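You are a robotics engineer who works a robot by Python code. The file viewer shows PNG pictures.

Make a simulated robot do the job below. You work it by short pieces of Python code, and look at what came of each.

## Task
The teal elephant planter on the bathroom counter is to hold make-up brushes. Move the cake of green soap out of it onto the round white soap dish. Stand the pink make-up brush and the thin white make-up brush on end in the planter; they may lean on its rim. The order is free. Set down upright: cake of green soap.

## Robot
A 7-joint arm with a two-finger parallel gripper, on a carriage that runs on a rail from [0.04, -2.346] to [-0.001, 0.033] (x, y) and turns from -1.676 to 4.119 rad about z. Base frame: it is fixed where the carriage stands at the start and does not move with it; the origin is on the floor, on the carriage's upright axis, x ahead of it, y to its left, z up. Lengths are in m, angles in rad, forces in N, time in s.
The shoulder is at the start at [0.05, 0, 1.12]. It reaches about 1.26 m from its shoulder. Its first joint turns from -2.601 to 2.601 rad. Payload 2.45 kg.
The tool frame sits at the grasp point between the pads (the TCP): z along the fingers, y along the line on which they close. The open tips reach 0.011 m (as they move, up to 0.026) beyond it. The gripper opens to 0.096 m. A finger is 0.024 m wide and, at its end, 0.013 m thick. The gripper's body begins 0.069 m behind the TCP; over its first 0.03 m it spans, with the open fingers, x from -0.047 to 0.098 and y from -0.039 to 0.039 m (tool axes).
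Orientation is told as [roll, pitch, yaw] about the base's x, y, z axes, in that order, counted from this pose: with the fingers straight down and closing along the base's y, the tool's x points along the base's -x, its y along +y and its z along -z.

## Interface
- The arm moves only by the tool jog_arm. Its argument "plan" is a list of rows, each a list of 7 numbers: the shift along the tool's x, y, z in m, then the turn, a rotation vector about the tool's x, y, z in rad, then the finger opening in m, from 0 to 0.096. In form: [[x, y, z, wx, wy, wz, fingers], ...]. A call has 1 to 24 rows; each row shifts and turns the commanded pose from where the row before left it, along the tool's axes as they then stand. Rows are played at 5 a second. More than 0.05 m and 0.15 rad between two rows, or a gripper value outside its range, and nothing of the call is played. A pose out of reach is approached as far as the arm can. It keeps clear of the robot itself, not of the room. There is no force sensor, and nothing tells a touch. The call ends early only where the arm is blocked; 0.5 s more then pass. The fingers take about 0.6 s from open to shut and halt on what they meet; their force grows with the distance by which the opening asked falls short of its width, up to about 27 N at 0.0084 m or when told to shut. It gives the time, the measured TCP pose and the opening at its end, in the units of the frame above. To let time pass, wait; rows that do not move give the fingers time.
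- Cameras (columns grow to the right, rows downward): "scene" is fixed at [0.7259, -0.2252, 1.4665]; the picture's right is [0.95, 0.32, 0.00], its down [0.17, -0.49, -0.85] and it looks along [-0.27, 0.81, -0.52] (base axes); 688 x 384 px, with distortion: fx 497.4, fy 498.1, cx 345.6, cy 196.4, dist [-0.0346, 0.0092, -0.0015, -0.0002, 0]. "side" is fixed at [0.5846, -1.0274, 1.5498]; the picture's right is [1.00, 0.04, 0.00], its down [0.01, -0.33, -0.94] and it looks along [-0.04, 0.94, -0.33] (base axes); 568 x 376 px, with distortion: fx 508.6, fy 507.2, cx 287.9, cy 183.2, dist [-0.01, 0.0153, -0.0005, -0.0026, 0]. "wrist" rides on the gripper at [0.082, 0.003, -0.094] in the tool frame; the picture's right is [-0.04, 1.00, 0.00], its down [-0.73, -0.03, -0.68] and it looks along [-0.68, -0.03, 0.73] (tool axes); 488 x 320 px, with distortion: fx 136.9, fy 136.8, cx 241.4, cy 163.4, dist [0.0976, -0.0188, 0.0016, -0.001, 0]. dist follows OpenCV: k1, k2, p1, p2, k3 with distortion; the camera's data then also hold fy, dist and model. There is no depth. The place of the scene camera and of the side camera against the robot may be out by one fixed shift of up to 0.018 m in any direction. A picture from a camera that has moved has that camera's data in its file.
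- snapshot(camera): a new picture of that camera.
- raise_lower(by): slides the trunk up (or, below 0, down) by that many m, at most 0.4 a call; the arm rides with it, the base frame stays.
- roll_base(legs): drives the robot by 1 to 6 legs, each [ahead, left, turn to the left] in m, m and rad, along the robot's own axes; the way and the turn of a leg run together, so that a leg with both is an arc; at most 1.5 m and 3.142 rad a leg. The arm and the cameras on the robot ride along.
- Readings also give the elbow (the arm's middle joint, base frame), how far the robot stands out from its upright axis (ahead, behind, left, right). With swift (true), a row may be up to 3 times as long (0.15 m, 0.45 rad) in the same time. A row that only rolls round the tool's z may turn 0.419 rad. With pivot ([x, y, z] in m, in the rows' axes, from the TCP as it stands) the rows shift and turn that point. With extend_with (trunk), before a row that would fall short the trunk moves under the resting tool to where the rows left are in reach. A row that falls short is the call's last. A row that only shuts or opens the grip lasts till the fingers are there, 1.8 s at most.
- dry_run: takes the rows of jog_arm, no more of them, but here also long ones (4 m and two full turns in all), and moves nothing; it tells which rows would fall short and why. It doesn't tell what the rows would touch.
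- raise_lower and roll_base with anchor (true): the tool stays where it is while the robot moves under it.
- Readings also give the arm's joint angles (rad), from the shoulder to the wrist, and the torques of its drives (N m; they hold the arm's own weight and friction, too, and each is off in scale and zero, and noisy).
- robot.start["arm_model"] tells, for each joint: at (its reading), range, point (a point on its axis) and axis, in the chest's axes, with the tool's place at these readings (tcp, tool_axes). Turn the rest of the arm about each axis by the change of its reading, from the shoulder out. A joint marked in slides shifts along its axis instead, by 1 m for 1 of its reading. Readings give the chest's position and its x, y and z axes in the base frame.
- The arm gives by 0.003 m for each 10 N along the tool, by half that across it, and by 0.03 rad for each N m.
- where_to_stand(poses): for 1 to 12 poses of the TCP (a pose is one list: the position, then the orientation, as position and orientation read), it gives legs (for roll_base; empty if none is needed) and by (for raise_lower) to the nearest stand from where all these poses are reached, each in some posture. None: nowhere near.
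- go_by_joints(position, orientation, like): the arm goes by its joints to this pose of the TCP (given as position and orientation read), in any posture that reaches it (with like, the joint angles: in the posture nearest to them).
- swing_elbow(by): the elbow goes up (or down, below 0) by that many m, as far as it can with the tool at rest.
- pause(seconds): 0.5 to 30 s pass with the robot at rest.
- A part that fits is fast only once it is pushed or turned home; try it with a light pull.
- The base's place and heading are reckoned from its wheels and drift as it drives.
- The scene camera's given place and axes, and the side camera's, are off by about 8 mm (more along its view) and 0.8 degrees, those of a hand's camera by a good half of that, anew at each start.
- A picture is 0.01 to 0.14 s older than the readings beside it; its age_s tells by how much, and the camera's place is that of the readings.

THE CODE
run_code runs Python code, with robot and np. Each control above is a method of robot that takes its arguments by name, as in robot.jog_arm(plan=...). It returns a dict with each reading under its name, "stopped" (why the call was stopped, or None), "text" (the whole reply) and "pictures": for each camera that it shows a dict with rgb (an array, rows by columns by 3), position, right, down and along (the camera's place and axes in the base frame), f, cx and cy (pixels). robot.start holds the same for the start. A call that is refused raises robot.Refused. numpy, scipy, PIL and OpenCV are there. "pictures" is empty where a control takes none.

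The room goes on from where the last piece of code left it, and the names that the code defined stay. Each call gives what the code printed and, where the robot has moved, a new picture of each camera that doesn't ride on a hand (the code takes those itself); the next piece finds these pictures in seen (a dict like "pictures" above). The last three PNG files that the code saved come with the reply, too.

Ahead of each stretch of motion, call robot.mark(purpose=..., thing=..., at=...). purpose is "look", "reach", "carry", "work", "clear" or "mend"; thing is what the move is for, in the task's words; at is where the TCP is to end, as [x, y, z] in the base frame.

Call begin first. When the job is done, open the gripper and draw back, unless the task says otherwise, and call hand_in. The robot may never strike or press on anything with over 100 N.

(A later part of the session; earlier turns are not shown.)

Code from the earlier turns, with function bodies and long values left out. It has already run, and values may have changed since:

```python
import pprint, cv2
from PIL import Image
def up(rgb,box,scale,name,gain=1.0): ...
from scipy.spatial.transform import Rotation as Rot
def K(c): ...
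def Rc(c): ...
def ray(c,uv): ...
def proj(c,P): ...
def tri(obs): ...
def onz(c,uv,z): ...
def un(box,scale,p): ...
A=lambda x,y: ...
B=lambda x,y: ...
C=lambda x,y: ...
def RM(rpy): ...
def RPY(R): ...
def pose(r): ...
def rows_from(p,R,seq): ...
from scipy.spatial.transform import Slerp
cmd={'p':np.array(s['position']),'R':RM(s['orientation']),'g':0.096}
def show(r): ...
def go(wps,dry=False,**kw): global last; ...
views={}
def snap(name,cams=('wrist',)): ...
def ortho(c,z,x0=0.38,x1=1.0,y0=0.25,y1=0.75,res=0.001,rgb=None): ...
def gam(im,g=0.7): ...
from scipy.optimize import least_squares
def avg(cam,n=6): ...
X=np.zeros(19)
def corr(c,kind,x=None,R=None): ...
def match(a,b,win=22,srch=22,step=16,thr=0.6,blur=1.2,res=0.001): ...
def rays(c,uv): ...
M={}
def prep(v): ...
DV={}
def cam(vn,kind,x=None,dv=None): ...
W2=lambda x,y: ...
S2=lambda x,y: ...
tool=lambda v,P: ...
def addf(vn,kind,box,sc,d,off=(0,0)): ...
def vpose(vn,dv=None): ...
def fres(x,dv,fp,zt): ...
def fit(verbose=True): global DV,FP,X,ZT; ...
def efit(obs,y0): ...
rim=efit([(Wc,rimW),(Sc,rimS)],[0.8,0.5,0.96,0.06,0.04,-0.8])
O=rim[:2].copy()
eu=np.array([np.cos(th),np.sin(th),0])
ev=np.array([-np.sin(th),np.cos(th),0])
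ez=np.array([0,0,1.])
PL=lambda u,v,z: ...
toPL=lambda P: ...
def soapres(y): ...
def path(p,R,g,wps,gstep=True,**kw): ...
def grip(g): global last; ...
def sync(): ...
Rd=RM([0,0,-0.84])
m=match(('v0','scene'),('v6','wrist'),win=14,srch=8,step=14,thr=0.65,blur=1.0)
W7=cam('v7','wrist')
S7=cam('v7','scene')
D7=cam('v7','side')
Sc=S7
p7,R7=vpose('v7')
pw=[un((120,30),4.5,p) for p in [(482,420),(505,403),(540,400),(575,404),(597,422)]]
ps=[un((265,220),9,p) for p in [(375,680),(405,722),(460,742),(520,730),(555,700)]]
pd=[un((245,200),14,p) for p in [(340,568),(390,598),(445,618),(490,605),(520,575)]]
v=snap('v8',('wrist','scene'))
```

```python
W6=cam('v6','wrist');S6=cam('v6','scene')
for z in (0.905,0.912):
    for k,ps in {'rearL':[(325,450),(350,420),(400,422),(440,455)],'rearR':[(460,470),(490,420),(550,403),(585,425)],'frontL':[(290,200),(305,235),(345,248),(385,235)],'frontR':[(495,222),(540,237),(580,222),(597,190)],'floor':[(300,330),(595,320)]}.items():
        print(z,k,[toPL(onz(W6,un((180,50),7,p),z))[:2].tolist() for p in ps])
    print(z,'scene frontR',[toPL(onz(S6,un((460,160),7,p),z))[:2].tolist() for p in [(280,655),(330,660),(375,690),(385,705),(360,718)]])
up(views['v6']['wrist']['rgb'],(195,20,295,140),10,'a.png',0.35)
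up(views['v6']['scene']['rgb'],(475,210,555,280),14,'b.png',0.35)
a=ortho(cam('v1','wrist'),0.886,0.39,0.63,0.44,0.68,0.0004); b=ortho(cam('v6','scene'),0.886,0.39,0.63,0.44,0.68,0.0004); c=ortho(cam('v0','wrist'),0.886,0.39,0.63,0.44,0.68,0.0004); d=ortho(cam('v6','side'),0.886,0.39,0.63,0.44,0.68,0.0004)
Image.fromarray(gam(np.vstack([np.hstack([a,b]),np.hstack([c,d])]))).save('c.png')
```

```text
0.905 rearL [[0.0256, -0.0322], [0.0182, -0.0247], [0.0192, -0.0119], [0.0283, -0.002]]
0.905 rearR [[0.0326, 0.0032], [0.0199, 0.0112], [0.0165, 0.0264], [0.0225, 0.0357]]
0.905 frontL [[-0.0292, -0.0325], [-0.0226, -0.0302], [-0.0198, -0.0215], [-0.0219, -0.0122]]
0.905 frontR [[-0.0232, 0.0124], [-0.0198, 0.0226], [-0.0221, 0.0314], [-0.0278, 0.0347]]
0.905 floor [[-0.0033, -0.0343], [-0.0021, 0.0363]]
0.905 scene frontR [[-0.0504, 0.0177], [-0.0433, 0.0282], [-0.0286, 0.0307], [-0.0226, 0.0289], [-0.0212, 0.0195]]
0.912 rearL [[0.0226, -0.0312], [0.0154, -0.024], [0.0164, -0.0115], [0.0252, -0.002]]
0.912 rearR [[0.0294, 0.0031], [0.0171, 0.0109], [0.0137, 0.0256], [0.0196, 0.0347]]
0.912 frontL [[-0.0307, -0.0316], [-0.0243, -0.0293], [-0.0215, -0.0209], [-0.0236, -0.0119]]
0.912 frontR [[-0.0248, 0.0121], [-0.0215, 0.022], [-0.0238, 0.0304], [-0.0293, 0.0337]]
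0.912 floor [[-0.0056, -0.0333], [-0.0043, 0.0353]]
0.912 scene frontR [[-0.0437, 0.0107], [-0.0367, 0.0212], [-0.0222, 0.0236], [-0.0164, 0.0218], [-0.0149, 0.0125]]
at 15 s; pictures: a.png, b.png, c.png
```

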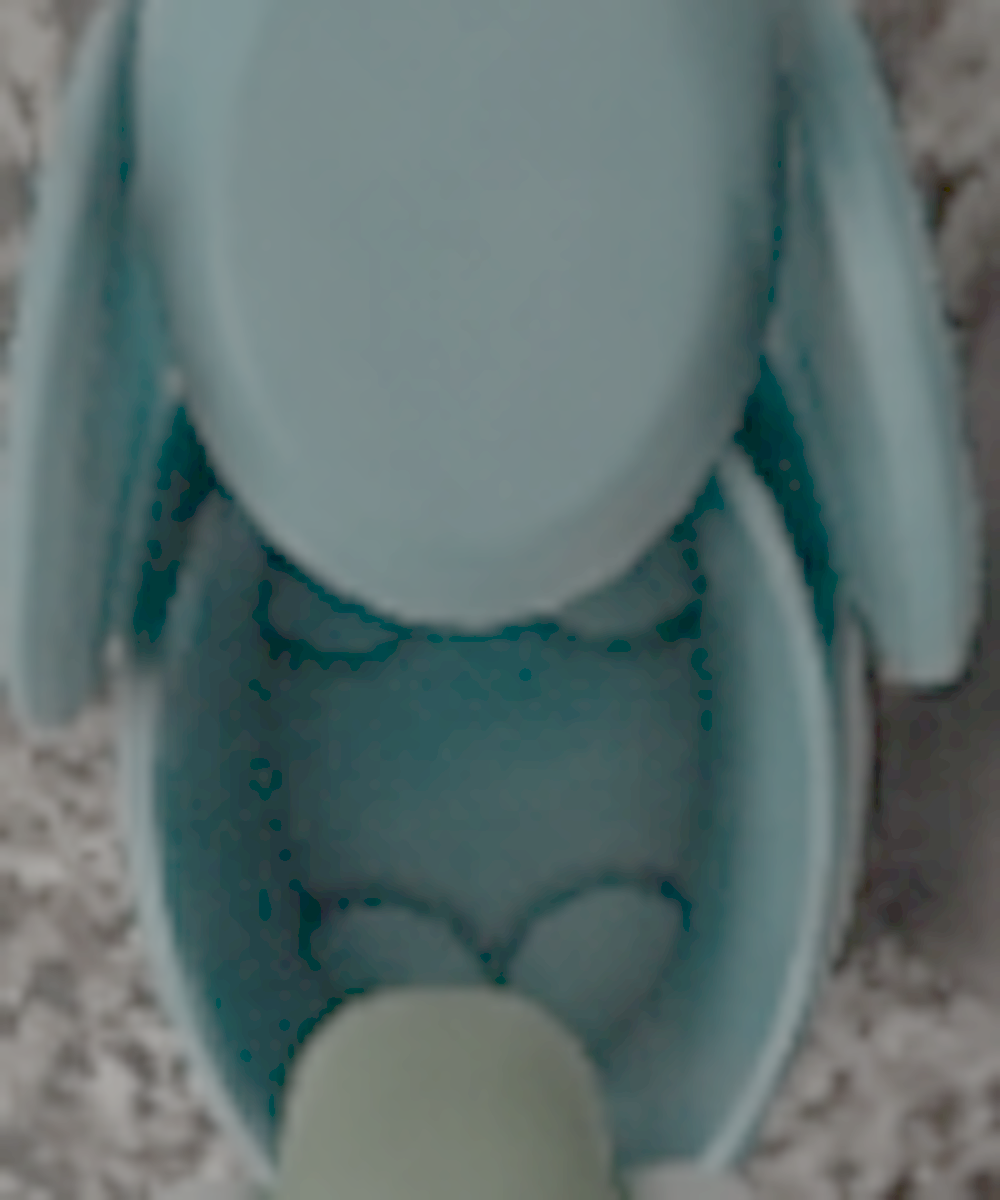

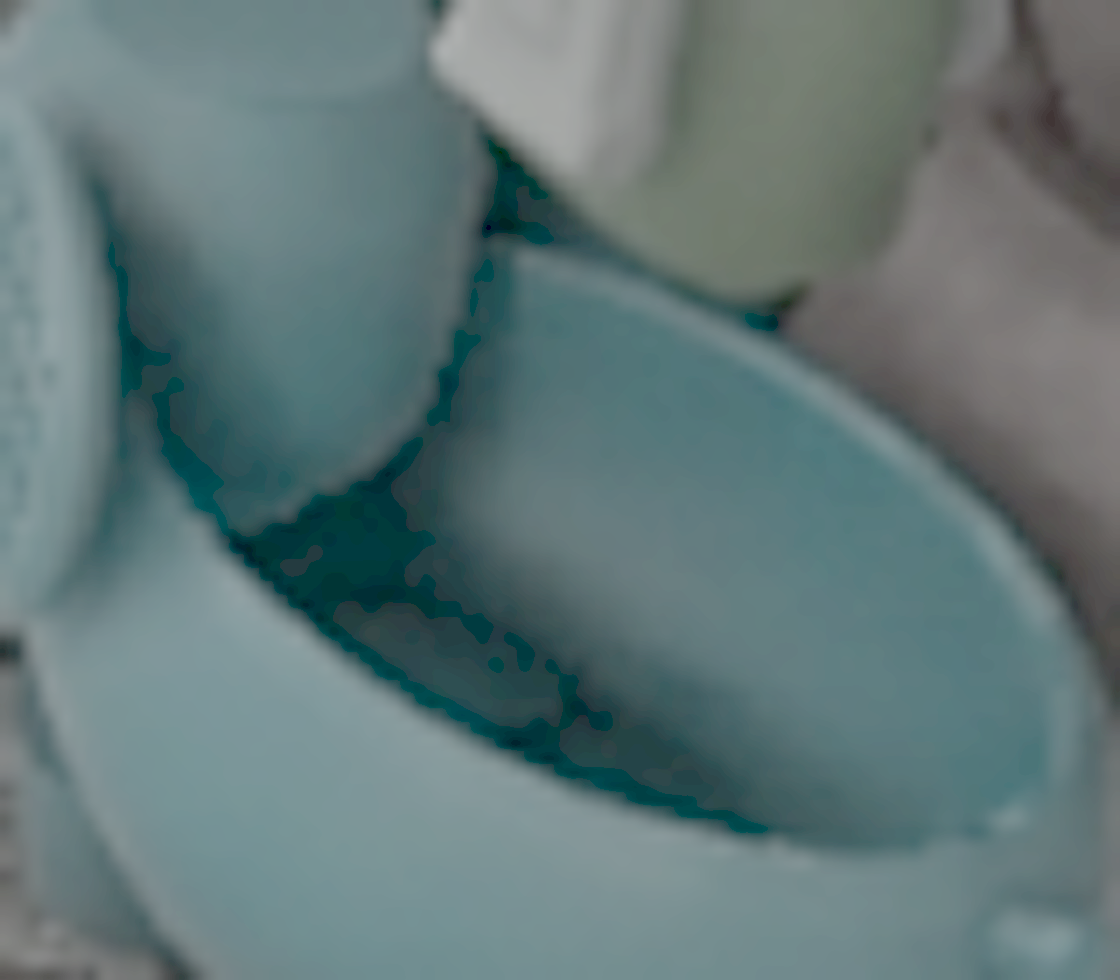

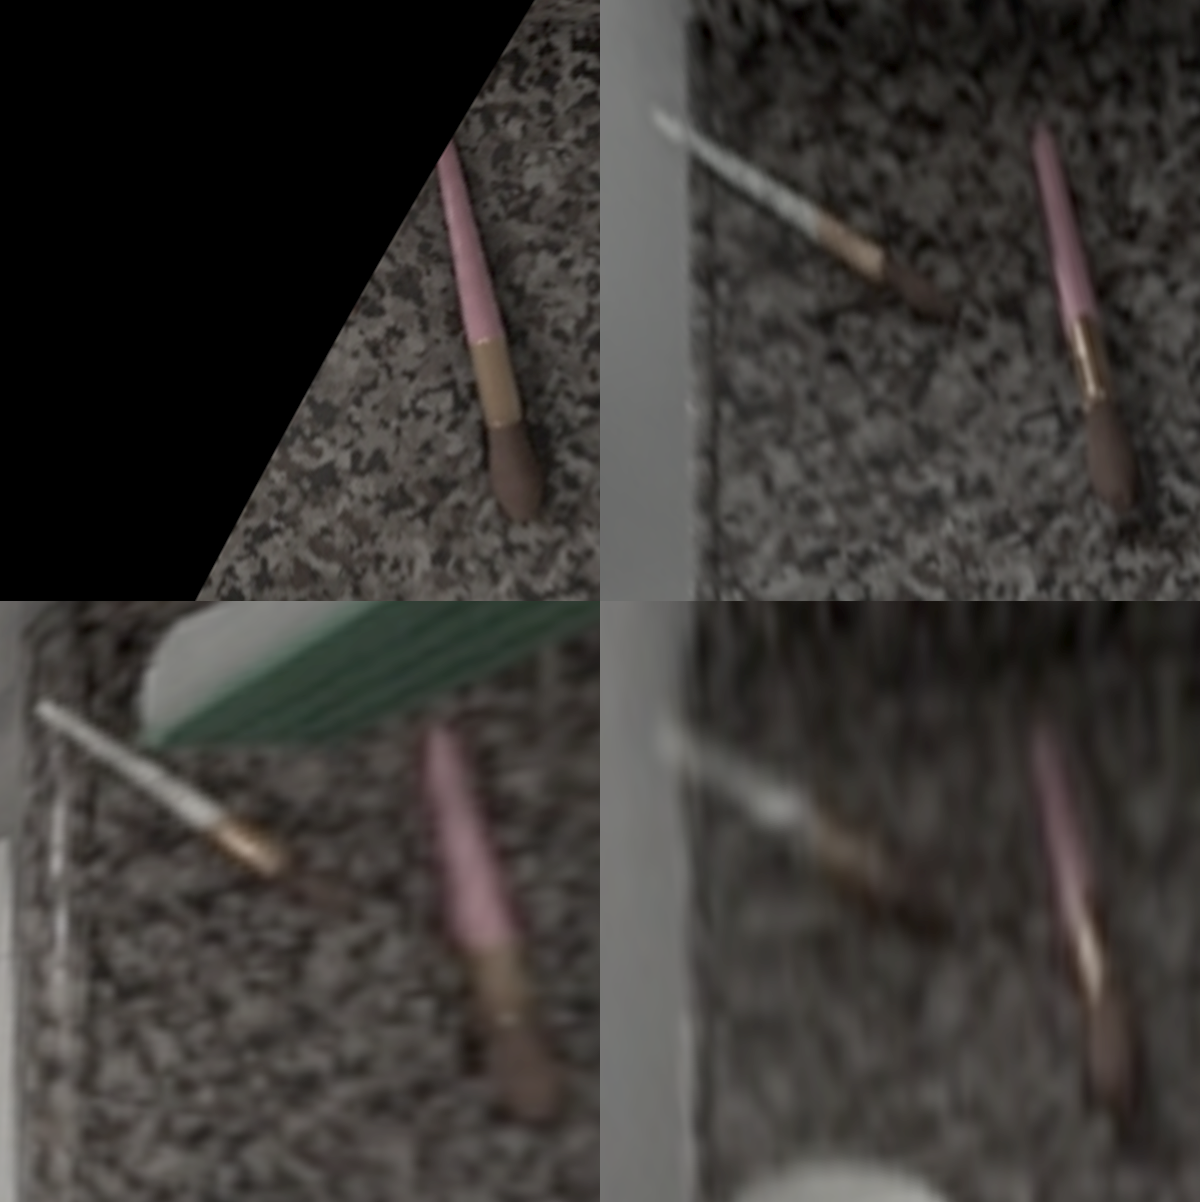

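```python
def oo(c,px,py): return (c,proj(c,[0.39+0.0004*px,0.68-0.0004*py,0.886])[0])
cW1,cS,cW0,cD=cam('v1','wrist'),cam('v6','scene'),cam('v0','wrist'),cam('v6','side')
Bp={'p tip':[oo(cS,442,127),oo(cW0,436,128),oo(cD,442,128)],
'p f0':[oo(cW1,486,341),oo(cS,480,328),oo(cW0,492,340)],
'p f1':[oo(cW1,506,424),oo(cS,498,408),oo(cW0,506,420)],
'p end':[oo(cW1,522,520),oo(cS,519,502),oo(cW0,535,515)],
'w tip':[oo(cS,55,112),oo(cW0,40,105),oo(cD,58,132)],
'w f0':[oo(cS,220,226),oo(cW0,217,226),oo(cD,212,220)],
'w f1':[oo(cS,283,268),oo(cW0,282,268)],
'w end':[oo(cS,355,312),oo(cW0,355,308)]}
BP={}
for k,o in Bp.items(): BP[k]=tri(o)[0]; print(k,tri(o))
for n in 'pw': 
    d=BP[n+' f1']-BP[n+' tip']; print(n,np.degrees(np.arctan2(d[1],d[0])),[round(np.linalg.norm(BP[n+' '+k]-BP[n+' tip']),4) for k in ('f0','f1','end')])
# head outline and notches
for z in (0.975,0.968,0.961):
    print(z,[toPL(onz(W6,un((195,20),10,p),z))[:2].tolist() for p in [(150,260),(185,400),(220,485),(300,575),(460,625),(620,570),(722,460),(765,340)]])
print('notch R',toPL(onz(S6,un((475,210),14,(490,245)),0.961)),'notch L',toPL(onz(S6,un((475,210),14,(150,420)),0.961)))
print('rim inner',[toPL(onz(W6,un((195,20),10,p),0.961))[:2].tolist() for p in [(230,500),(195,570),(165,700),(160,820),(720,470),(770,560),(810,690),(818,820)]])
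```

```text
p tip (array([0.5665, 0.6298, 0.8851]), [0.0004, 0.0009, 0.0005])
p f0 (array([0.5834, 0.5436, 0.8896]), [0.0007, 0.0005, 0.0005])
p f1 (array([0.5906, 0.5115, 0.8892]), [0.0015, 0.0009, 0.0013])
p end (array([0.5984, 0.4736, 0.8907]), [0.0005, 0.0003, 0.0004])
w tip (array([0.4103, 0.6412, 0.8806]), [0.0013, 0.0011, 0.0015])
w f0 (array([0.4765, 0.5897, 0.8864]), [0.0016, 0.0002, 0.0016])
w f1 (array([0.5031, 0.5729, 0.8858]), [0.0001, 0.0001])
w end (array([0.532 , 0.5566, 0.8855]), [0.0005, 0.0005])
p -78.4853076521879 [np.float64(0.088), np.float64(0.1208), np.float64(0.1595)]
w -36.352747910359184 [np.float64(0.0841), np.float64(0.1153), np.float64(0.1483)]
0.975 [[-0.0696, -0.03], [-0.0594, -0.0287], [-0.0526, -0.0264], [-0.0445, -0.0192], [-0.0391, -0.0019], [-0.0432, 0.0159], [-0.0521, 0.0262], [-0.0612, 0.0296]]
0.968 [[-0.0692, -0.0311], [-0.0586, -0.0299], [-0.0514, -0.0275], [-0.0431, -0.0199], [-0.0374, -0.0019], [-0.0419, 0.0165], [-0.051, 0.0272], [-0.0604, 0.0307]]
0.961 [[-0.0687, -0.0323], [-0.0578, -0.031], [-0.0504, -0.0286], [-0.0416, -0.0207], [-0.0358, -0.0021], [-0.0403, 0.0171], [-0.0499, 0.0282], [-0.0597, 0.0318]]
notch R [-0.0494  0.0271  0.961 ] notch L [-0.0371 -0.0359  0.961 ]
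rim inner [[-0.049, -0.0277], [-0.0426, -0.033], [-0.0294, -0.0394], [-0.0153, -0.0431], [-0.049, 0.0281], [-0.0402, 0.0347], [-0.0265, 0.0412], [-0.0111, 0.0444]]
at 15 s; pictures: none, as the robot has not moved
```

```python
Wc=cam('v2','wrist');Sc=cam('v2','scene')
def curve_tri(c1,pts1,c2,poly2):
    poly2=np.array(poly2,float); t=np.linspace(0,len(poly2)-1,200); q=np.c_[np.interp(t,np.arange(len(poly2)),poly2[:,0]),np.interp(t,np.arange(len(poly2)),poly2[:,1])]
    out=[]
    for p in pts1:
        rs=[tri([(c1,p),(c2,x)]) for x in q]; i=int(np.argmin([r[1][0] for r in rs])); out.append((toPL(rs[i][0]).tolist(),rs[i][1][0]))
    return out
print('earR',curve_tri(Sc,[un((450,190),8,p) for p in [(450,152),(500,146),(570,180),(625,238),(647,300)]],Wc,[un((140,0),5.5,p) for p in [(735,120),(745,160),(770,240),(788,350),(795,450),(790,540)]]))
print('earL',curve_tri(Sc,[un((450,190),8,p) for p in [(205,215),(235,250),(252,330),(250,420),(225,490)]],Wc,[un((140,0),5.5,p) for p in [(375,110),(345,180),(312,280),(295,400),(298,505)]]))
print('flat',[toPL(onz(W6,un((195,20),10,p),0.991))[:2].tolist() for p in [(225,200),(260,400),(340,510),(460,555),(580,510),(660,390),(700,180)]])
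# head ellipsoid from silhouettes
W3=cam('v3','wrist');W4=cam('v4','wrist')
sil=[(W6,[un((195,20),10,p) for p in [(135,100),(150,260),(185,400),(220,485),(300,575),(460,625),(620,570),(722,460),(765,340),(785,120)]]),
(W3,[un((160,60),6.5,p) for p in [(160,30),(215,180),(320,305),(480,355),(640,290),(720,200),(765,70)]]),
(W4,[un((160,80),6.5,p) for p in [(100,265),(250,385),(460,435),(680,370),(800,255),(880,100)]]),
(S6,[un((475,210),14,p) for p in [(470,110),(485,190),(465,300),(430,410),(350,485),(250,532)]]+[un((450,190),8,p) for p in [(200,190),(235,148),(430,152),(465,205)]])]
def headres(y):
    c=PL(y[0],y[1],y[2]); Dm=np.diag(1/y[3:6])@np.array([eu,ev,ez]); out=[]
    for cc,uvs in sil:
        for uv in uvs:
            o,d=ray(cc,uv); o2=Dm@(o-c); d2=Dm@d; d2/=np.linalg.norm(d2)
            out.append((np.linalg.norm(o2-(o2@d2)*d2)-1)*0.033)
    return np.array(out)
r=least_squares(headres,[-0.072,0,0.962,0.035,0.032,0.035],x_scale=0.01); head=r.x; print(head.round(4).tolist(),r.fun.round(4).tolist())
```

```text
earR [([-0.0746, 0.0347, 0.9831], 0.0001), ([-0.0641, 0.0386, 0.9898], 0.0), ([-0.0477, 0.0444, 0.989], 0.0), ([-0.0337, 0.0495, 0.981], 0.0), ([-0.0286, 0.0544, 0.9663], 0.0004)]
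earL [([-0.0705, -0.0368, 0.9882], 0.0), ([-0.0525, -0.0431, 0.992], 0.0), ([-0.0381, -0.048, 0.9821], 0.0), ([-0.0296, -0.0528, 0.9661], 0.0006), ([-0.0274, -0.0573, 0.9505], 0.0001)]
flat [[-0.0739, -0.02], [-0.061, -0.0192], [-0.0527, -0.0128], [-0.0486, -0.0014], [-0.0516, 0.0105], [-0.06, 0.0177], [-0.0733, 0.0202]]
[-0.0693, -0.0001, 0.959, 0.033, 0.0327, 0.0424] [-0.0003, -0.001, -0.0004, 0.0005, 0.0006, -0.0004, -0.0001, 0.0007, 0.0, -0.0005, 0.0003, 0.0005, 0.0009, 0.0002, -0.0, 0.0007, 0.0003, -0.0003, -0.0004, -0.0007, -0.0001, 0.0002, 0.0002, -0.0005, -0.0003, -0.0012, 0.0005, -0.0002, 0.0001, 0.0002, 0.0002, -0.0001, 0.0001]
at 15 s; pictures: none, as the robot has not moved
```

```python
from scipy.spatial import cKDTree
ph,tt=np.meshgrid(np.linspace(0,2*np.pi,120),np.linspace(-1.2,np.pi/2,70))
HP=np.c_[head[0]+head[3]*(np.cos(tt)*np.cos(ph)).ravel(),head[4]*(np.cos(tt)*np.sin(ph)).ravel(),np.minimum(head[2]+head[5]*np.sin(tt).ravel(),0.991)]
EP=[]
for sg in (1,-1):
    for a_ in np.linspace(0,2*np.pi,90):
        for rr in (1,0.8,0.5):
            u_=-0.056+0.029*rr*np.cos(a_); z_=0.962+0.031*rr*np.sin(a_); v_=0.0425+(u_+0.056)*0.33+(0.99-z_)*0.1
            for dv_ in (-0.004,0,0.004): EP.append([u_,sg*(v_+dv_),z_])
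a_=np.linspace(0,2*np.pi,300); RP=np.vstack([np.c_[(rim[3]+d)*np.cos(a_),(rim[4]+d)*np.sin(a_),np.full(300,0.961)] for d in (-0.0022,0,0.0022)])
toW=lambda Q:np.r_[O,0]+Q[:,:1]*eu+Q[:,1:2]*ev+Q[:,2:]*ez
PLAN=toW(np.vstack([HP,EP,RP])); tree=cKDTree(PLAN)
def boxd(Q,lo,hi): return np.linalg.norm(np.maximum(np.maximum(np.array(lo)-Q,Q-np.array(hi)),0),axis=1).min()
def clear(p,R,g,pts=None):
    Q=((PLAN if pts is None else pts)-p)@R; Qa=np.c_[Q[:,0],np.abs(Q[:,1]),Q[:,2]]; h=g/2
    return round(min(boxd(Qa,[-0.012,h,-0.02],[0.012,h+0.014,0.0265]),boxd(Qa,[-0.014,h,-0.07],[0.014,h+0.022,-0.011])),4),round(min(boxd(Qa,[-0.047,0,-0.15],[0.03,0.04,-0.069]),boxd(Qa,[0.03,0,-0.125],[0.1,0.02,-0.085])),4)
def Ry(a): return Rot.from_rotvec([0,a,0]).as_matrix()
def brush_in_tool(a,sc,h):
    # a: tilt against the brush's normal, sc: station of the lowest corner, h: axis above that corner
    b=np.array([-np.cos(a),0,-np.sin(a)]); n=np.array([np.sin(a),0,-np.cos(a)])
    return np.array([-0.012,0,0.026])+h*n-sc*b,b
def place_pose(foot_t,b_t,foot,bdir,az):
    f=np.array([np.cos(az),np.sin(az),0]); f=f-(f@bdir)*bdir; f/=np.linalg.norm(f)
    ft=np.array([0,0,1.]); ft=ft-(ft@b_t)*b_t; ft/=np.linalg.norm(ft)
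    R=np.c_[bdir,f,np.cross(bdir,f)]@np.c_[b_t,ft,np.cross(b_t,ft)].T
    return foot-R@foot_t,R
def unit(v): return np.array(v,float)/np.linalg.norm(v)
def shaft(foot,bdir,prof):
    ss=np.linspace(0.02,0.10,81); d,_=tree.query(foot+ss[:,None]*bdir); return (d-np.interp(ss,*prof))
profP=([0,0.06,0.088,0.121],[0.0028,0.0058,0.0068,0.0068]); profW=([0,0.06,0.083,0.114],[0.002,0.004,0.005,0.005])
for name,sg,sc,h,prof,g in (('pink',1,0.116,0.0075,profP,0.024),('white',-1,0.111,0.004,profW,0.021),('pink',-1,0.116,0.0075,profP,0.024),('white',1,0.111,0.004,profW,0.021)):
    foot=PL(-0.029,sg*0.022,0.907); bd=unit(PL(-0.039,sg*0.0265,0.961)-foot)
    print(name,sg,'shaft gap',shaft(foot,bd,prof).min().round(4))
    for a in (30,40):
        ft,bt=brush_in_tool(np.radians(a),sc,h)
        print('  ',a,[(az,*map(float,clear(*place_pose(ft,bt,foot,bd,np.radians(az)),g))) for az in (10,25,42,60,80,100,120,135)])
```

```text
pink 1 shaft gap 0.0004
   30 [(10, 0.0043, 0.0492), (25, 0.0057, 0.0476), (42, 0.0065, 0.048), (60, 0.0057, 0.0511), (80, 0.0073, 0.0592), (100, 0.0091, 0.0563), (120, 0.011, 0.0558), (135, 0.0084, 0.0591)]
   40 [(10, 0.0072, 0.0642), (25, 0.0095, 0.0631), (42, 0.0075, 0.0634), (60, 0.0085, 0.0657), (80, 0.0102, 0.0726), (100, 0.0121, 0.0808), (120, 0.0143, 0.0803), (135, 0.0122, 0.0826)]
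white -1 shaft gap 0.0021
   30 [(10, 0.0011, 0.0808), (25, 0.0013, 0.0846), (42, 0.0, 0.0851), (60, 0.0, 0.0844), (80, 0.0, 0.0856), (100, 0.001, 0.0803), (120, 0.004, 0.0642), (135, 0.0076, 0.0568)]
   40 [(10, 0.0036, 0.0871), (25, 0.0016, 0.0898), (42, 0.0012, 0.0911), (60, 0.0009, 0.0916), (80, 0.0022, 0.0932), (100, 0.0044, 0.0968), (120, 0.0079, 0.0849), (135, 0.0116, 0.0796)]
pink -1 shaft gap 0.0004
   30 [(10, 0.0055, 0.0803), (25, 0.0065, 0.0841), (42, 0.005, 0.0846), (60, 0.004, 0.0841), (80, 0.0035, 0.0855), (100, 0.0045, 0.0798), (120, 0.0068, 0.0642), (135, 0.0094, 0.0575)]
   40 [(10, 0.0075, 0.0876), (25, 0.0077, 0.0903), (42, 0.0065, 0.0916), (60, 0.0061, 0.0922), (80, 0.0062, 0.0939), (100, 0.0077, 0.0973), (120, 0.0104, 0.0862), (135, 0.0132, 0.0815)]
white 1 shaft gap 0.0021
   30 [(10, 0.0002, 0.0468), (25, 0.0039, 0.045), (42, 0.0006, 0.0453), (60, 0.0015, 0.0487), (80, 0.0032, 0.0573), (100, 0.0049, 0.0554), (120, 0.0081, 0.0548), (135, 0.0062, 0.0586)]
   40 [(10, 0.0038, 0.0607), (25, 0.0044, 0.0594), (42, 0.0029, 0.0598), (60, 0.0043, 0.0624), (80, 0.0061, 0.0699), (100, 0.0079, 0.0786), (120, 0.0122, 0.0782), (135, 0.0103, 0.0808)]
at 15 s; pictures: none, as the robot has not moved
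```

```python
def pick_pose(tip,hd,elev,a,sc,zc):
    # lowest pad corner at station sc of the brush, at height zc
    R=RM([0,0,hd])@Ry(a-elev); c=np.r_[tip[:2]+sc*np.array([np.cos(hd),np.sin(hd)]),zc]
    return c-R@np.array([-0.012,0,0.0265]),R
hdP=np.radians(-78.5); aP=np.radians(40)
pP,RP_=pick_pose(BP['p tip'],hdP,np.radians(3),aP,0.115,0.8807); print(pP,RPY(RP_))
robot.mark(purpose='clear',thing='cake of green soap',at=[0.488,0.359,0.98])
r=robot.jog_arm(plan=[[0,0,-0.003,0,0,0,0.058],[0,0,0,0,0,0,0.058],[0,0,0,0,0,0,0.058]]); last=r; show(r)
cmd['p']=cmd['p']+np.array([0,0,0.003]); cmd['g']=0.058
v=snap('v9',('wrist','scene'))
up(v['wrist']['rgb'],(120,30,370,230),4,'a.png',0.8)
up(v['scene']['rgb'],(265,220,365,330),8,'b.png',0.8)
```

```text
[0.59069618 0.51087196 0.90908562] [ 0.          0.64577182 -1.37008346]
{'stopped': None, 'time': 16.0, 'position': [0.4902, 0.3579, 0.9254], 'orientation': [-0.001, -0.002, -0.841], 'finger_gap': 0.0573, 'joint angles': [-0.684, 1.611, 0.054, 0.054, -0.002, -1.613, 1.525], 'joint torques': [-0.61, 19.95, 2.71, 1.59, 0.02, -0.04, -0.19], 'chest position': [-0.0003, 0.0007, 1.119]}
at 16 s; pictures: scene, side, a.png, b.png
```

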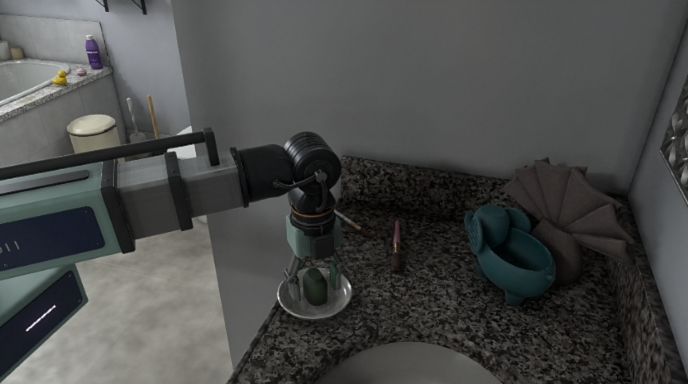

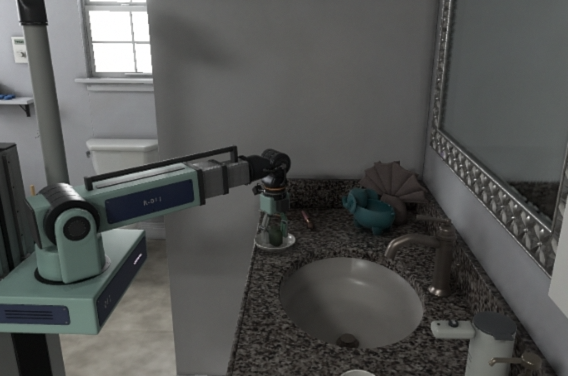

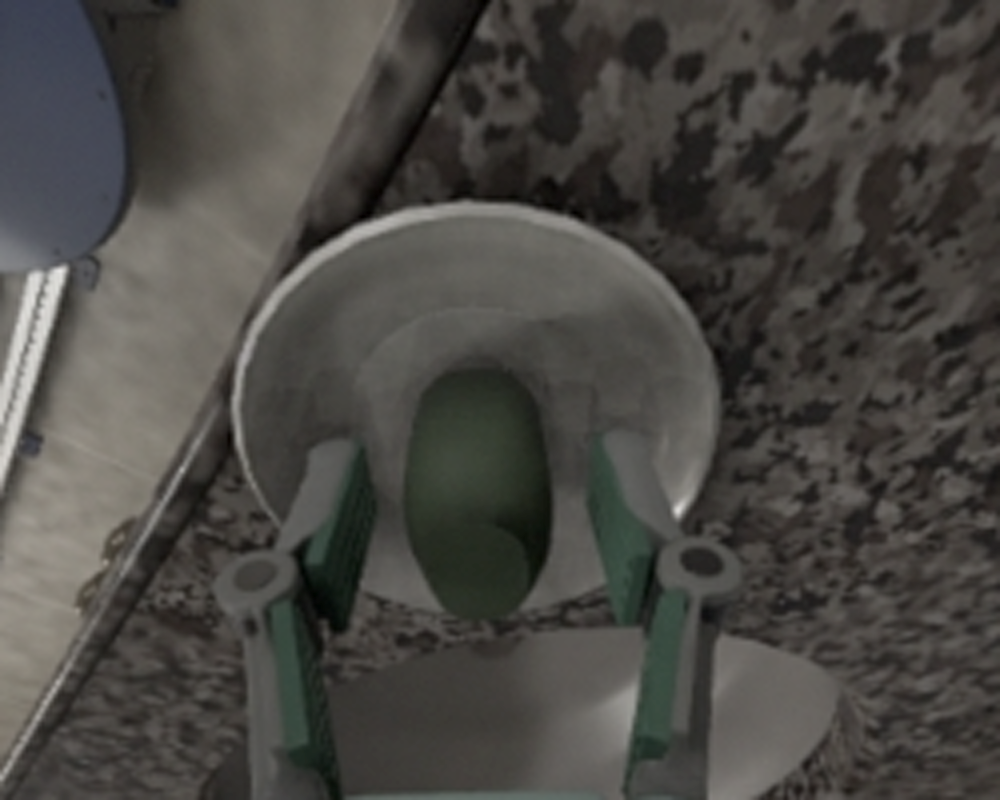

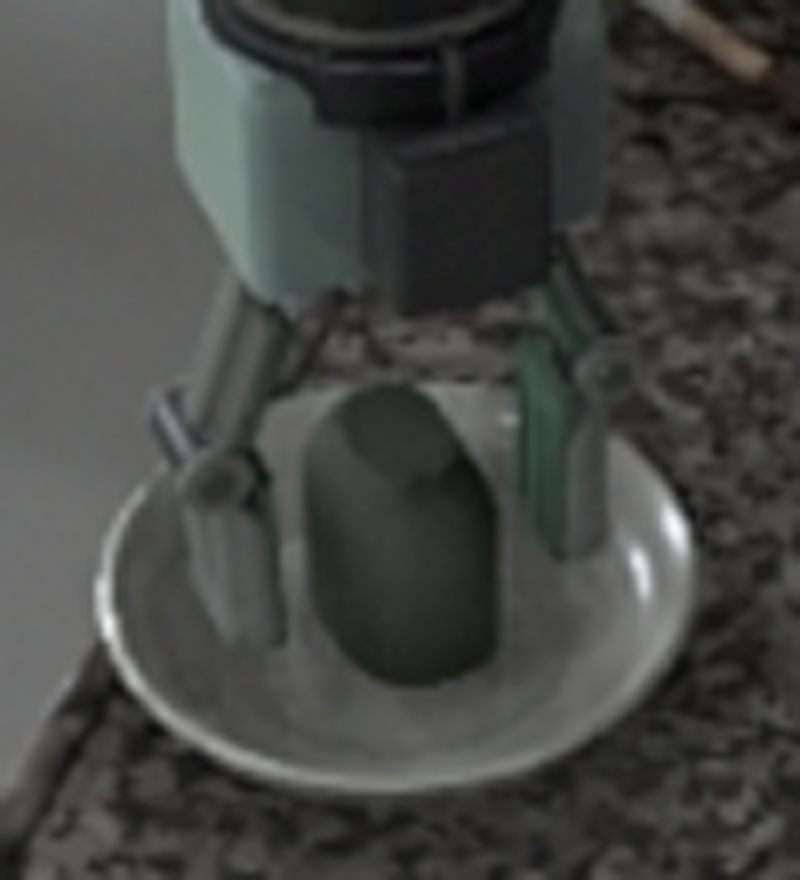

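```python
robot.mark(purpose='reach',thing='pink make-up brush',at=pP.round(4).tolist())
sl=Slerp([0,1],Rot.from_matrix([Rd,RP_]))
wps=[((0.489,0.36,0.975),Rd,0.058),((0.53,0.42,0.99),sl(0.45).as_matrix(),0.036),(pP+np.array([-0.004,-0.008,0.055]),sl(0.92).as_matrix(),0.036),(pP+np.array([0,0,0.028]),RP_,0.036)]
go(wps,dry=True,gstep=6,vmax=0.03,wmax=0.11)
go(wps,gstep=6,vmax=0.03,wmax=0.11)
v=snap('v10',('wrist','scene','side')); v['wrist']=avg('wrist',4); v['scene']=avg('scene',4); prep(v)
up(v['wrist']['rgb'],(140,20,350,230),5,'a.png',0.7)
up(v['scene']['rgb'],(320,170,460,320),7,'b.png',0.6)
```

```text
12 0.030499033950972393 0.10041095546576709
every row is in reach
{'stopped': None, 'time': 19.0, 'position': [0.593, 0.51, 0.9365], 'orientation': [-0.003, 0.645, -1.367], 'finger_gap': 0.0356, 'joint angles': [-0.592, 1.555, 0.113, 0.113, 0.611, -1.328, 1.878], 'joint torques': [-0.33, 23.77, 0.58, -0.5, 0.92, 0.44, -0.38], 'chest position': [-0.0003, 0.0007, 1.1192]}
err [ 0.0023 -0.0009 -0.0006] [-0.0012  0.0022  0.0049]
at 19 s; pictures: scene, side, a.png, b.png
```

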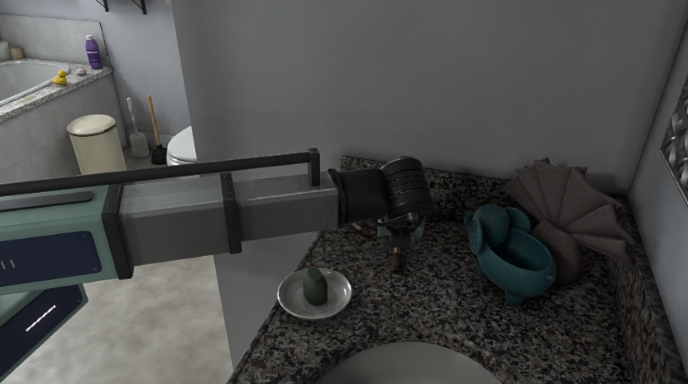

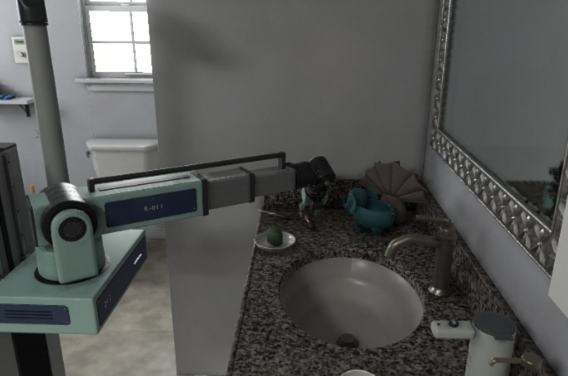

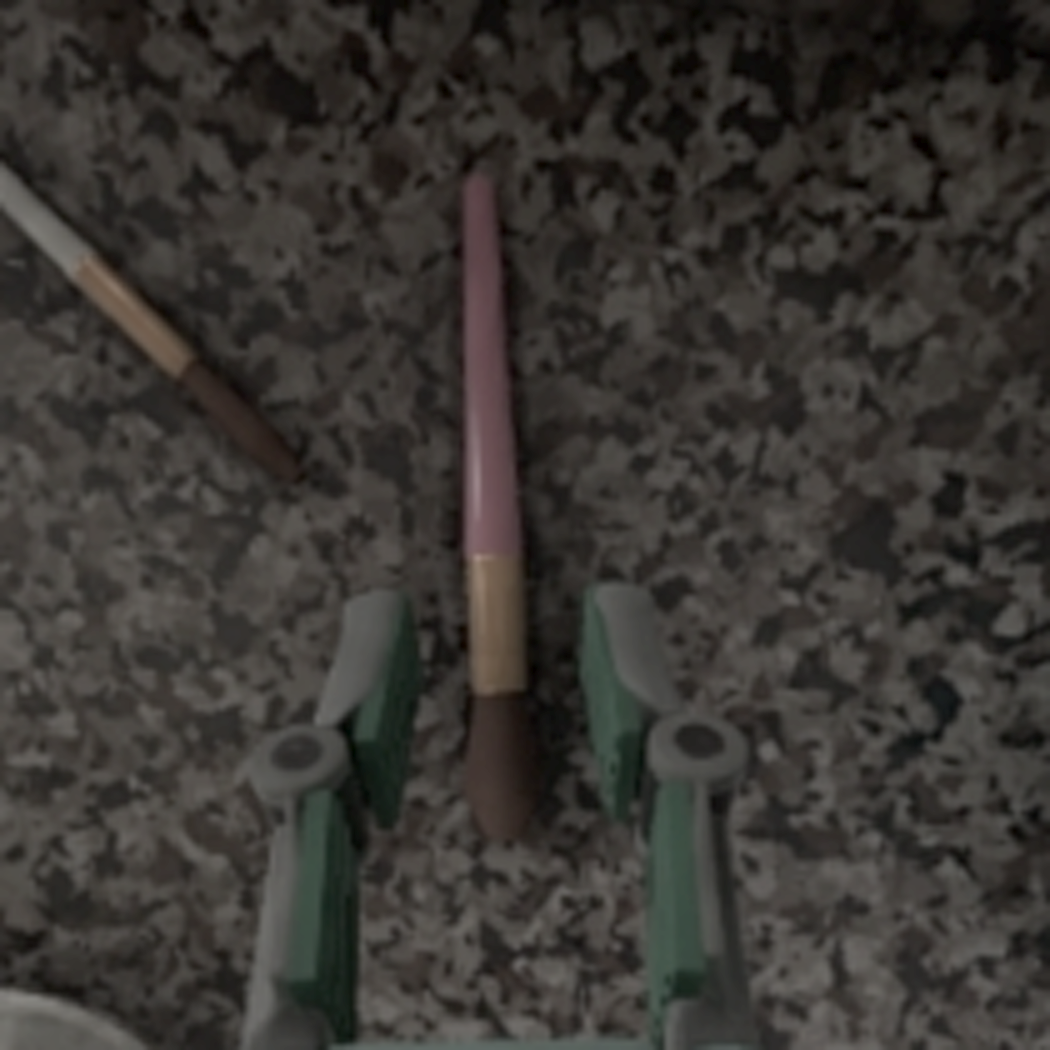

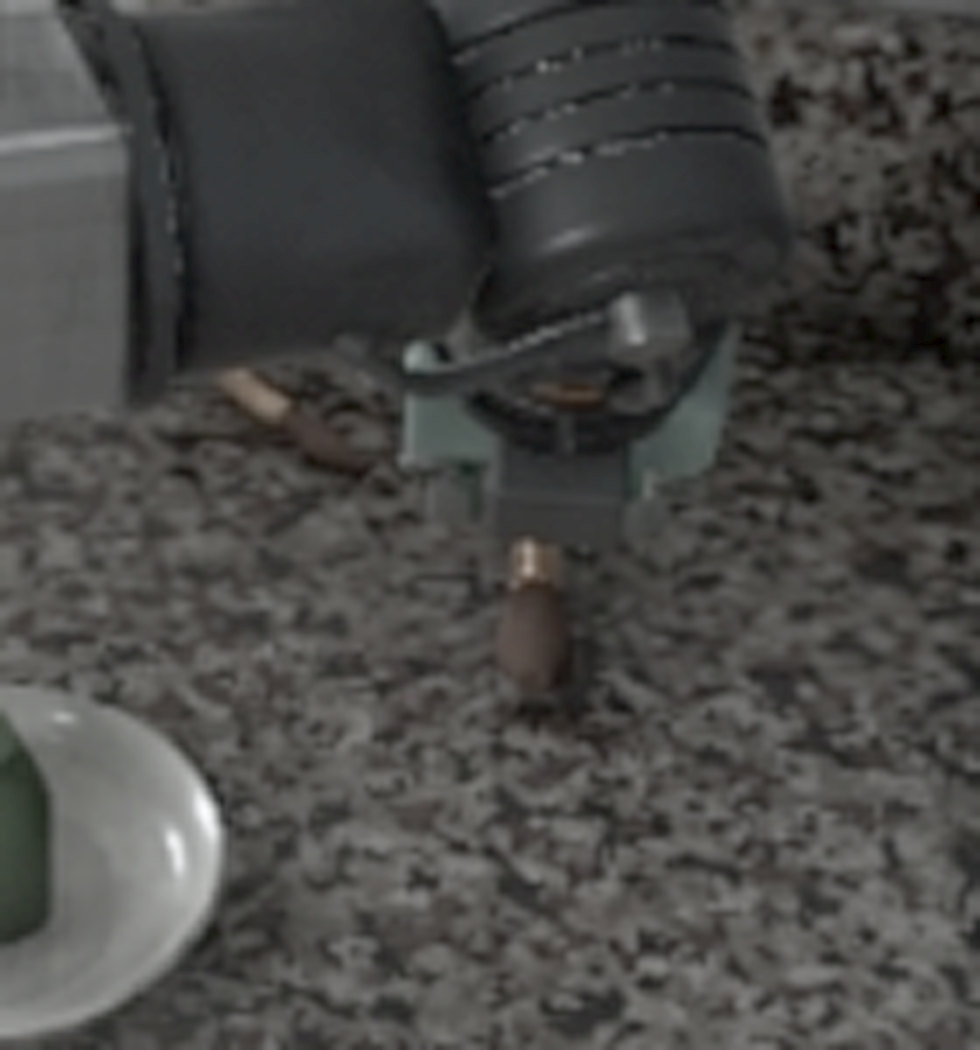

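```python
for a in [('v0','scene'),('v1','wrist')]:
    m=match(a,('v10','wrist'),win=14,srch=8,step=12,thr=0.7,blur=1.0); print(len(m),np.median([x[5:] for x in m],0)); M[a,('v10','wrist')]=m
addf('v10','wrist',(140,20),5,{('h',-1,1):(291,755),('h',1,1):(700,741),('top',-1,1):(373,740),('top',-1,-1):(392,826),('top',1,1):(617,733),('top',1,-1):(612,820),('tip',-1,1):(410,600),('tip',-1,-1):(421,678),('tip',1,1):(584,593),('tip',1,-1):(581,672)})
fit()
W10=cam('v10','wrist'); p10,R10=vpose('v10'); print(p10,RPY(R10),p10-cmd['p'])
T=lambda p,z:onz(W10,un((140,20),5,p),z)
tipP=T((480,172),0.882); f0=T((496,556),0.892); f1=T((500,693),0.894); en=T((503,838),0.889)
print(tipP,f0,f1,en,np.degrees(np.arctan2(*(f1-tipP)[1::-1])),[np.linalg.norm((x-tipP)[:2]).round(4) for x in (f0,f1,en)])
print('widths',[np.linalg.norm(T(a,z)-T(b,z)).round(4) for a,b,z in [((465,200),(496,200),0.882),((464,400),(514,400),0.885),((469,560),(524,558),0.887),((473,688),(526,686),0.888),((467,770),(537,768),0.889)]])
print('white',T((80,265),0.887),T((187,372),0.888),T((303,478),0.885),[np.linalg.norm(T(a,z)-T(b,z)).round(4) for a,b,z in [((72,280),(92,255),0.884),((176,383),(196,360),0.884),((235,438),(256,412),0.884)]])
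```

```text
474 [-0.23671389  1.59586   ]
364 [-0.09520817  1.5850906 ]
X [-0.0015, 0.0109, -0.0006, 0.0051, -0.013, -0.0001, 0.0029, 0.0098, 0.0051, -0.0011, 0.0025, 0.0058, 0.0008, -0.0031, -0.0064, 0.0032, -0.0085, -0.0013, 0.8797]
sd [0.001, 0.001, 0.001, 0.0004, 0.0011, 0.0006, 0.003, 0.0022, 0.0019, 0.0008, 0.0018, 0.0006, 0.0002, 0.0005, 0.0006, 0.0009, 0.0011, 0.0011, 0.0008]
{'v0': [0.0006, 0.0001, -0.0004, -0.0002, -0.0016, -0.0], 'v1': [-0.0002, 0.0005, -0.0001, 0.0006, -0.0014, 0.0009], 'v10': [-0.0, -0.0007, -0.0001, 0.0007, -0.0007, -0.0014], 'v2': [-0.0001, -0.0003, 0.0002, -0.0007, 0.0001, 0.0003], 'v6': [0.0001, 0.0003, 0.0004, 0.0, 0.0002, 0.0001], 'v7': [-0.0004, -0.0, 0.0, -0.0011, 0.0018, 0.0006]}
[ 0.0108  0.0427  0.0122  0.0116  0.0461  0.0022 -0.0016] {'v0': np.float64(0.0102), 'v1': np.float64(0.0185), 'v10': np.float64(0.0251), 'v2': np.float64(0.0221), 'v7': np.float64(0.0254)}
('v0', 'scene') ('v1', 'wrist') 369 0.19 0.97
('v0', 'scene') ('v2', 'wrist') 173 0.18 0.96
('v0', 'scene') ('v0', 'wrist') 400 0.33 0.96
('v1', 'wrist') ('v2', 'wrist') 177 0.21 0.99
('v1', 'wrist') ('v0', 'wrist') 387 0.38 0.95
('v0', 'scene') ('v0', 'side') 444 0.5 0.9
('v0', 'scene') ('v7', 'wrist') 556 0.21 0.99
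('v0', 'scene') ('v6', 'wrist') 160 0.17 0.98
('v0', 'scene') ('v10', 'wrist') 474 0.2 0.91
('v1', 'wrist') ('v10', 'wrist') 364 0.27 0.95
finger rms px 0.46 1.06
[0.59326285 0.51035939 0.93600194] [-1.06078264e-03  6.46483348e-01 -1.36856075e+00] [ 0.00256666 -0.00051257 -0.00108369]
[0.566 0.633 0.882] [0.585  0.5448 0.892 ] [0.5917 0.5114 0.894 ] [0.5989 0.4733 0.889 ] -78.06623092167634 [np.float64(0.0902), np.float64(0.1243), np.float64(0.1631)]
widths [np.float64(0.0075), np.float64(0.0126), np.float64(0.0141), np.float64(0.0139), np.float64(0.0184)]
white [0.4774 0.5935 0.887 ] [0.5041 0.5747 0.888 ] [0.5332 0.5561 0.885 ] [np.float64(0.0077), np.float64(0.0075), np.float64(0.0084)]
at 19 s; pictures: none, as the robot has not moved
```

```python
hdP=np.radians(-78.1)
pP,RP_=pick_pose(tipP,hdP,np.radians(3),aP,0.118,0.8815); off=p10-cmd['p']; print(pP,pP-off)
go([(pP-off,RM([0,0,hdP-0.003])@Ry(aP-np.radians(3)),0.036)],n=4)
v=snap('v11',('wrist','scene','side')); prep(v)
m=match(('v0','scene'),('v11','wrist'),win=14,srch=8,step=12,thr=0.7,blur=1.0); print(len(m),np.median([x[5:] for x in m],0)); M[('v0','scene'),('v11','wrist')]=m
def locate(vn):
    # pose of this one view against the counter's texture
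    m=M[('v0','scene'),(vn,'wrist')]; c0=cam('v0','scene'); P=np.array([onz(c0,x[0],X[18]) for x in m]); uv=np.array([x[1] for x in m])
    def res(d): return np.r_[((proj(cam(vn,'wrist',None,{vn:d}),P)-uv)/0.4).ravel(),d[:3]/0.002,d[3:]/0.003]
    r=least_squares(res,np.zeros(6),loss='soft_l1',x_scale=0.01); DV[vn]=r.x; print('located',r.x.round(4),np.median(np.abs(r.fun))*0.4); return vpose(vn)
p11,R11=locate('v11'); print(p11,p11-pP,'corner z',(p11+R11@np.array([-0.012,0,0.026]))[2])
up(v['wrist']['rgb'],(170,30,320,230),5,'a.png',0.7)
```

```text
[0.59164447 0.51130825 0.90988562] [0.58907781 0.51182081 0.91096931]
{'stopped': None, 'time': 20.1, 'position': [0.5904, 0.5093, 0.9103], 'orientation': [-0.001, 0.645, -1.367], 'finger_gap': 0.0356, 'joint angles': [-0.593, 1.517, 0.112, 0.112, 0.616, -1.297, 1.857], 'joint torques': [-0.19, 23.6, -0.4, -0.86, 0.84, 0.47, -0.26], 'chest position': [-0.0003, 0.0007, 1.1192]}
err [ 0.0013 -0.0025 -0.0007] [-0.0009  0.0006 -0.0003]
421 [-0.41616297 -0.70932007]
located [ 0.0005  0.0007 -0.0006  0.0012 -0.0002 -0.0014] 0.08531263755853047
[0.59104347 0.51032839 0.91013023] [-0.00060101 -0.00097985  0.00024461] corner z 0.882148812824985
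at 20 s; pictures: scene, side, a.png
```

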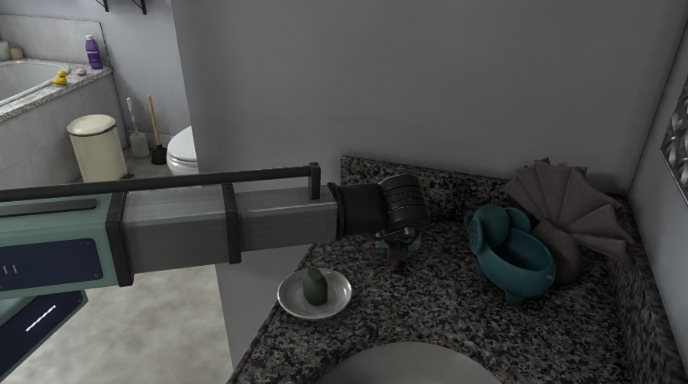

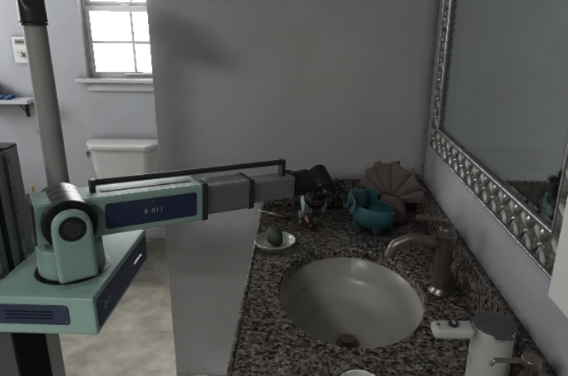

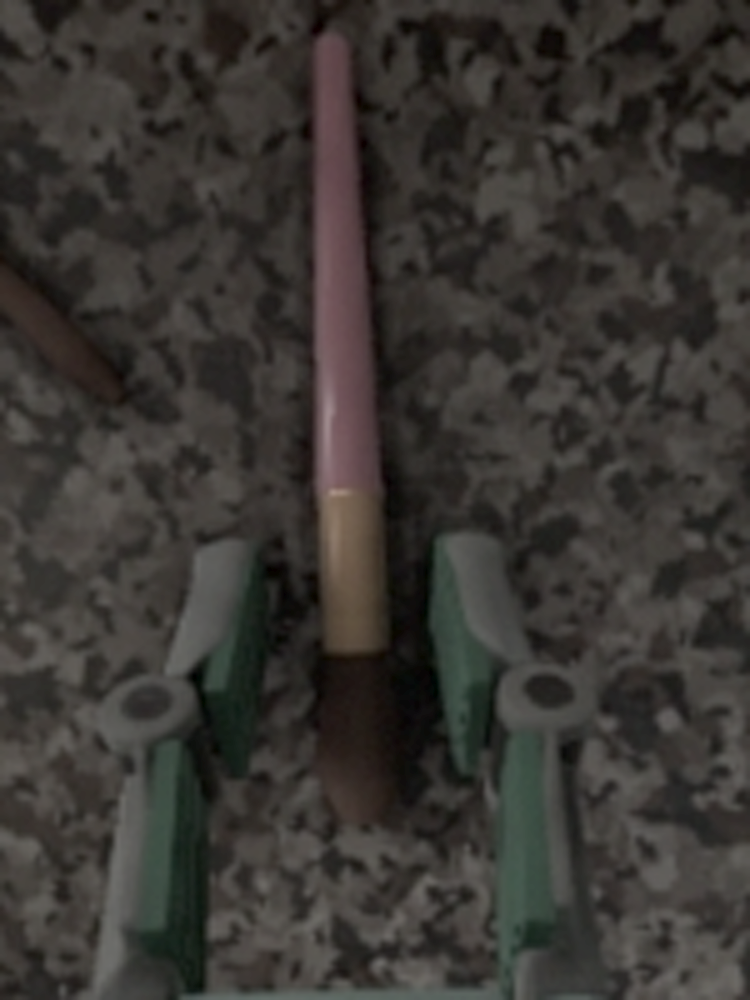

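```python
grip(0.004)
v=snap('v12',('wrist',)); prep(v)
up(v['wrist']['rgb'],(170,30,320,230),5,'a.png',0.7)
```

```text
{'stopped': None, 'time': 20.9, 'position': [0.5904, 0.5093, 0.9101], 'orientation': [-0.001, 0.645, -1.367], 'finger_gap': 0.0191, 'joint angles': [-0.593, 1.517, 0.112, 0.112, 0.616, -1.295, 1.857], 'joint torques': [0.46, 23.82, -0.95, -1.31, 0.79, 0.28, -0.37], 'chest position': [-0.0003, 0.0007, 1.1192]}
at 21 s; pictures: scene, side, a.png
```

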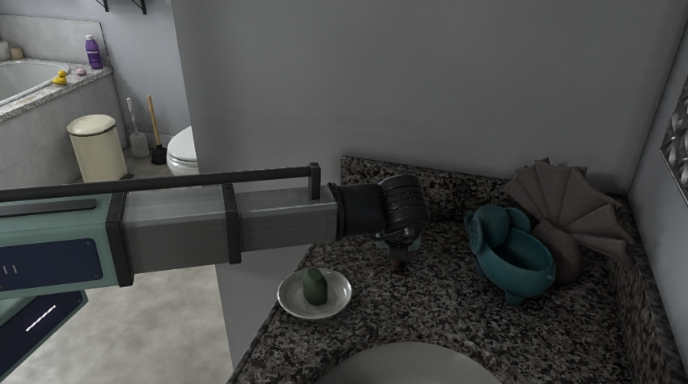

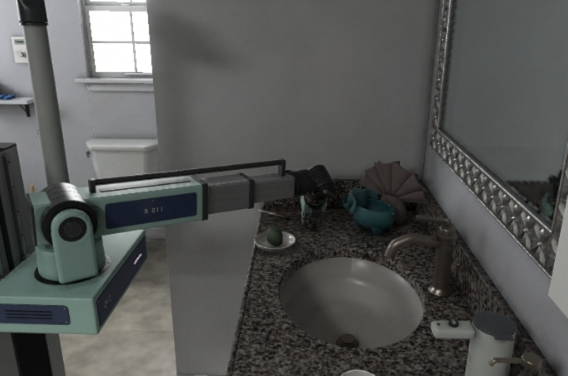

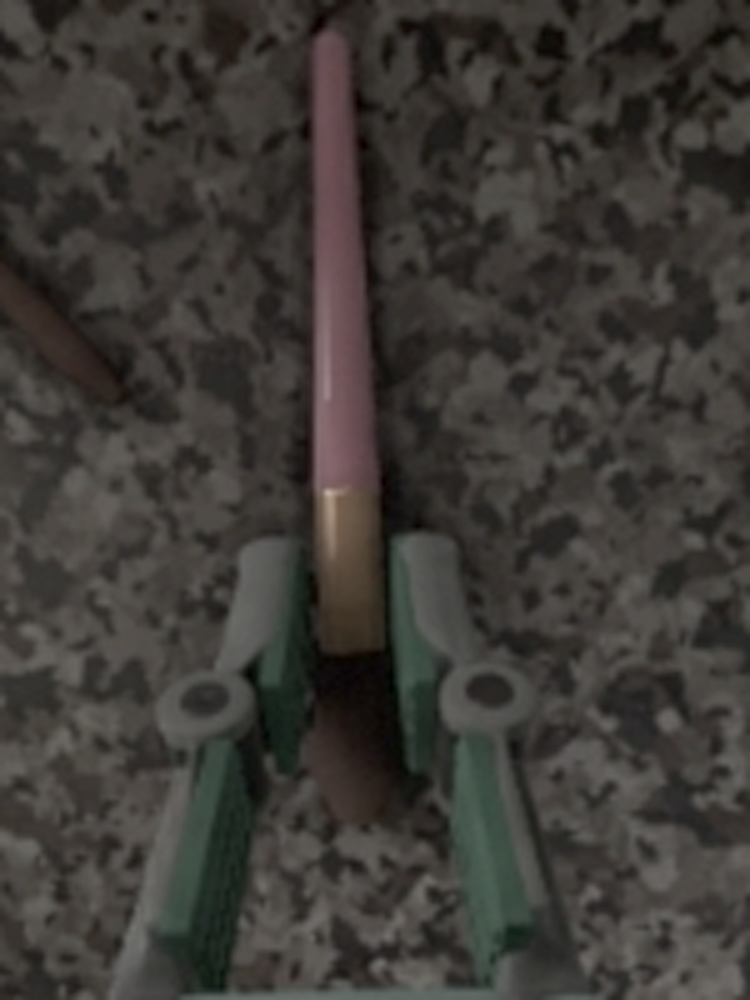

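```python
c=avg('wrist',6)
a=cv2.resize(views['v12']['wrist']['rgb'][115:205,205:275],None,fx=9,fy=9,interpolation=cv2.INTER_CUBIC)
b=cv2.resize(c['rgb'][115:205,205:275],None,fx=9,fy=9,interpolation=cv2.INTER_CUBIC)
Image.fromarray(gam(np.hstack([a,b]),0.5)).save('a.png')
r=robot.snapshot(camera='side'); print(r['text'], [k for k in r])
up(avg('side',6)['rgb'],(285,185,345,240),14,'b.png',0.5)
```

```text
taken ['stopped', 'text', 'taken', 'pictures']
at 21 s; pictures: a.png, b.png
```

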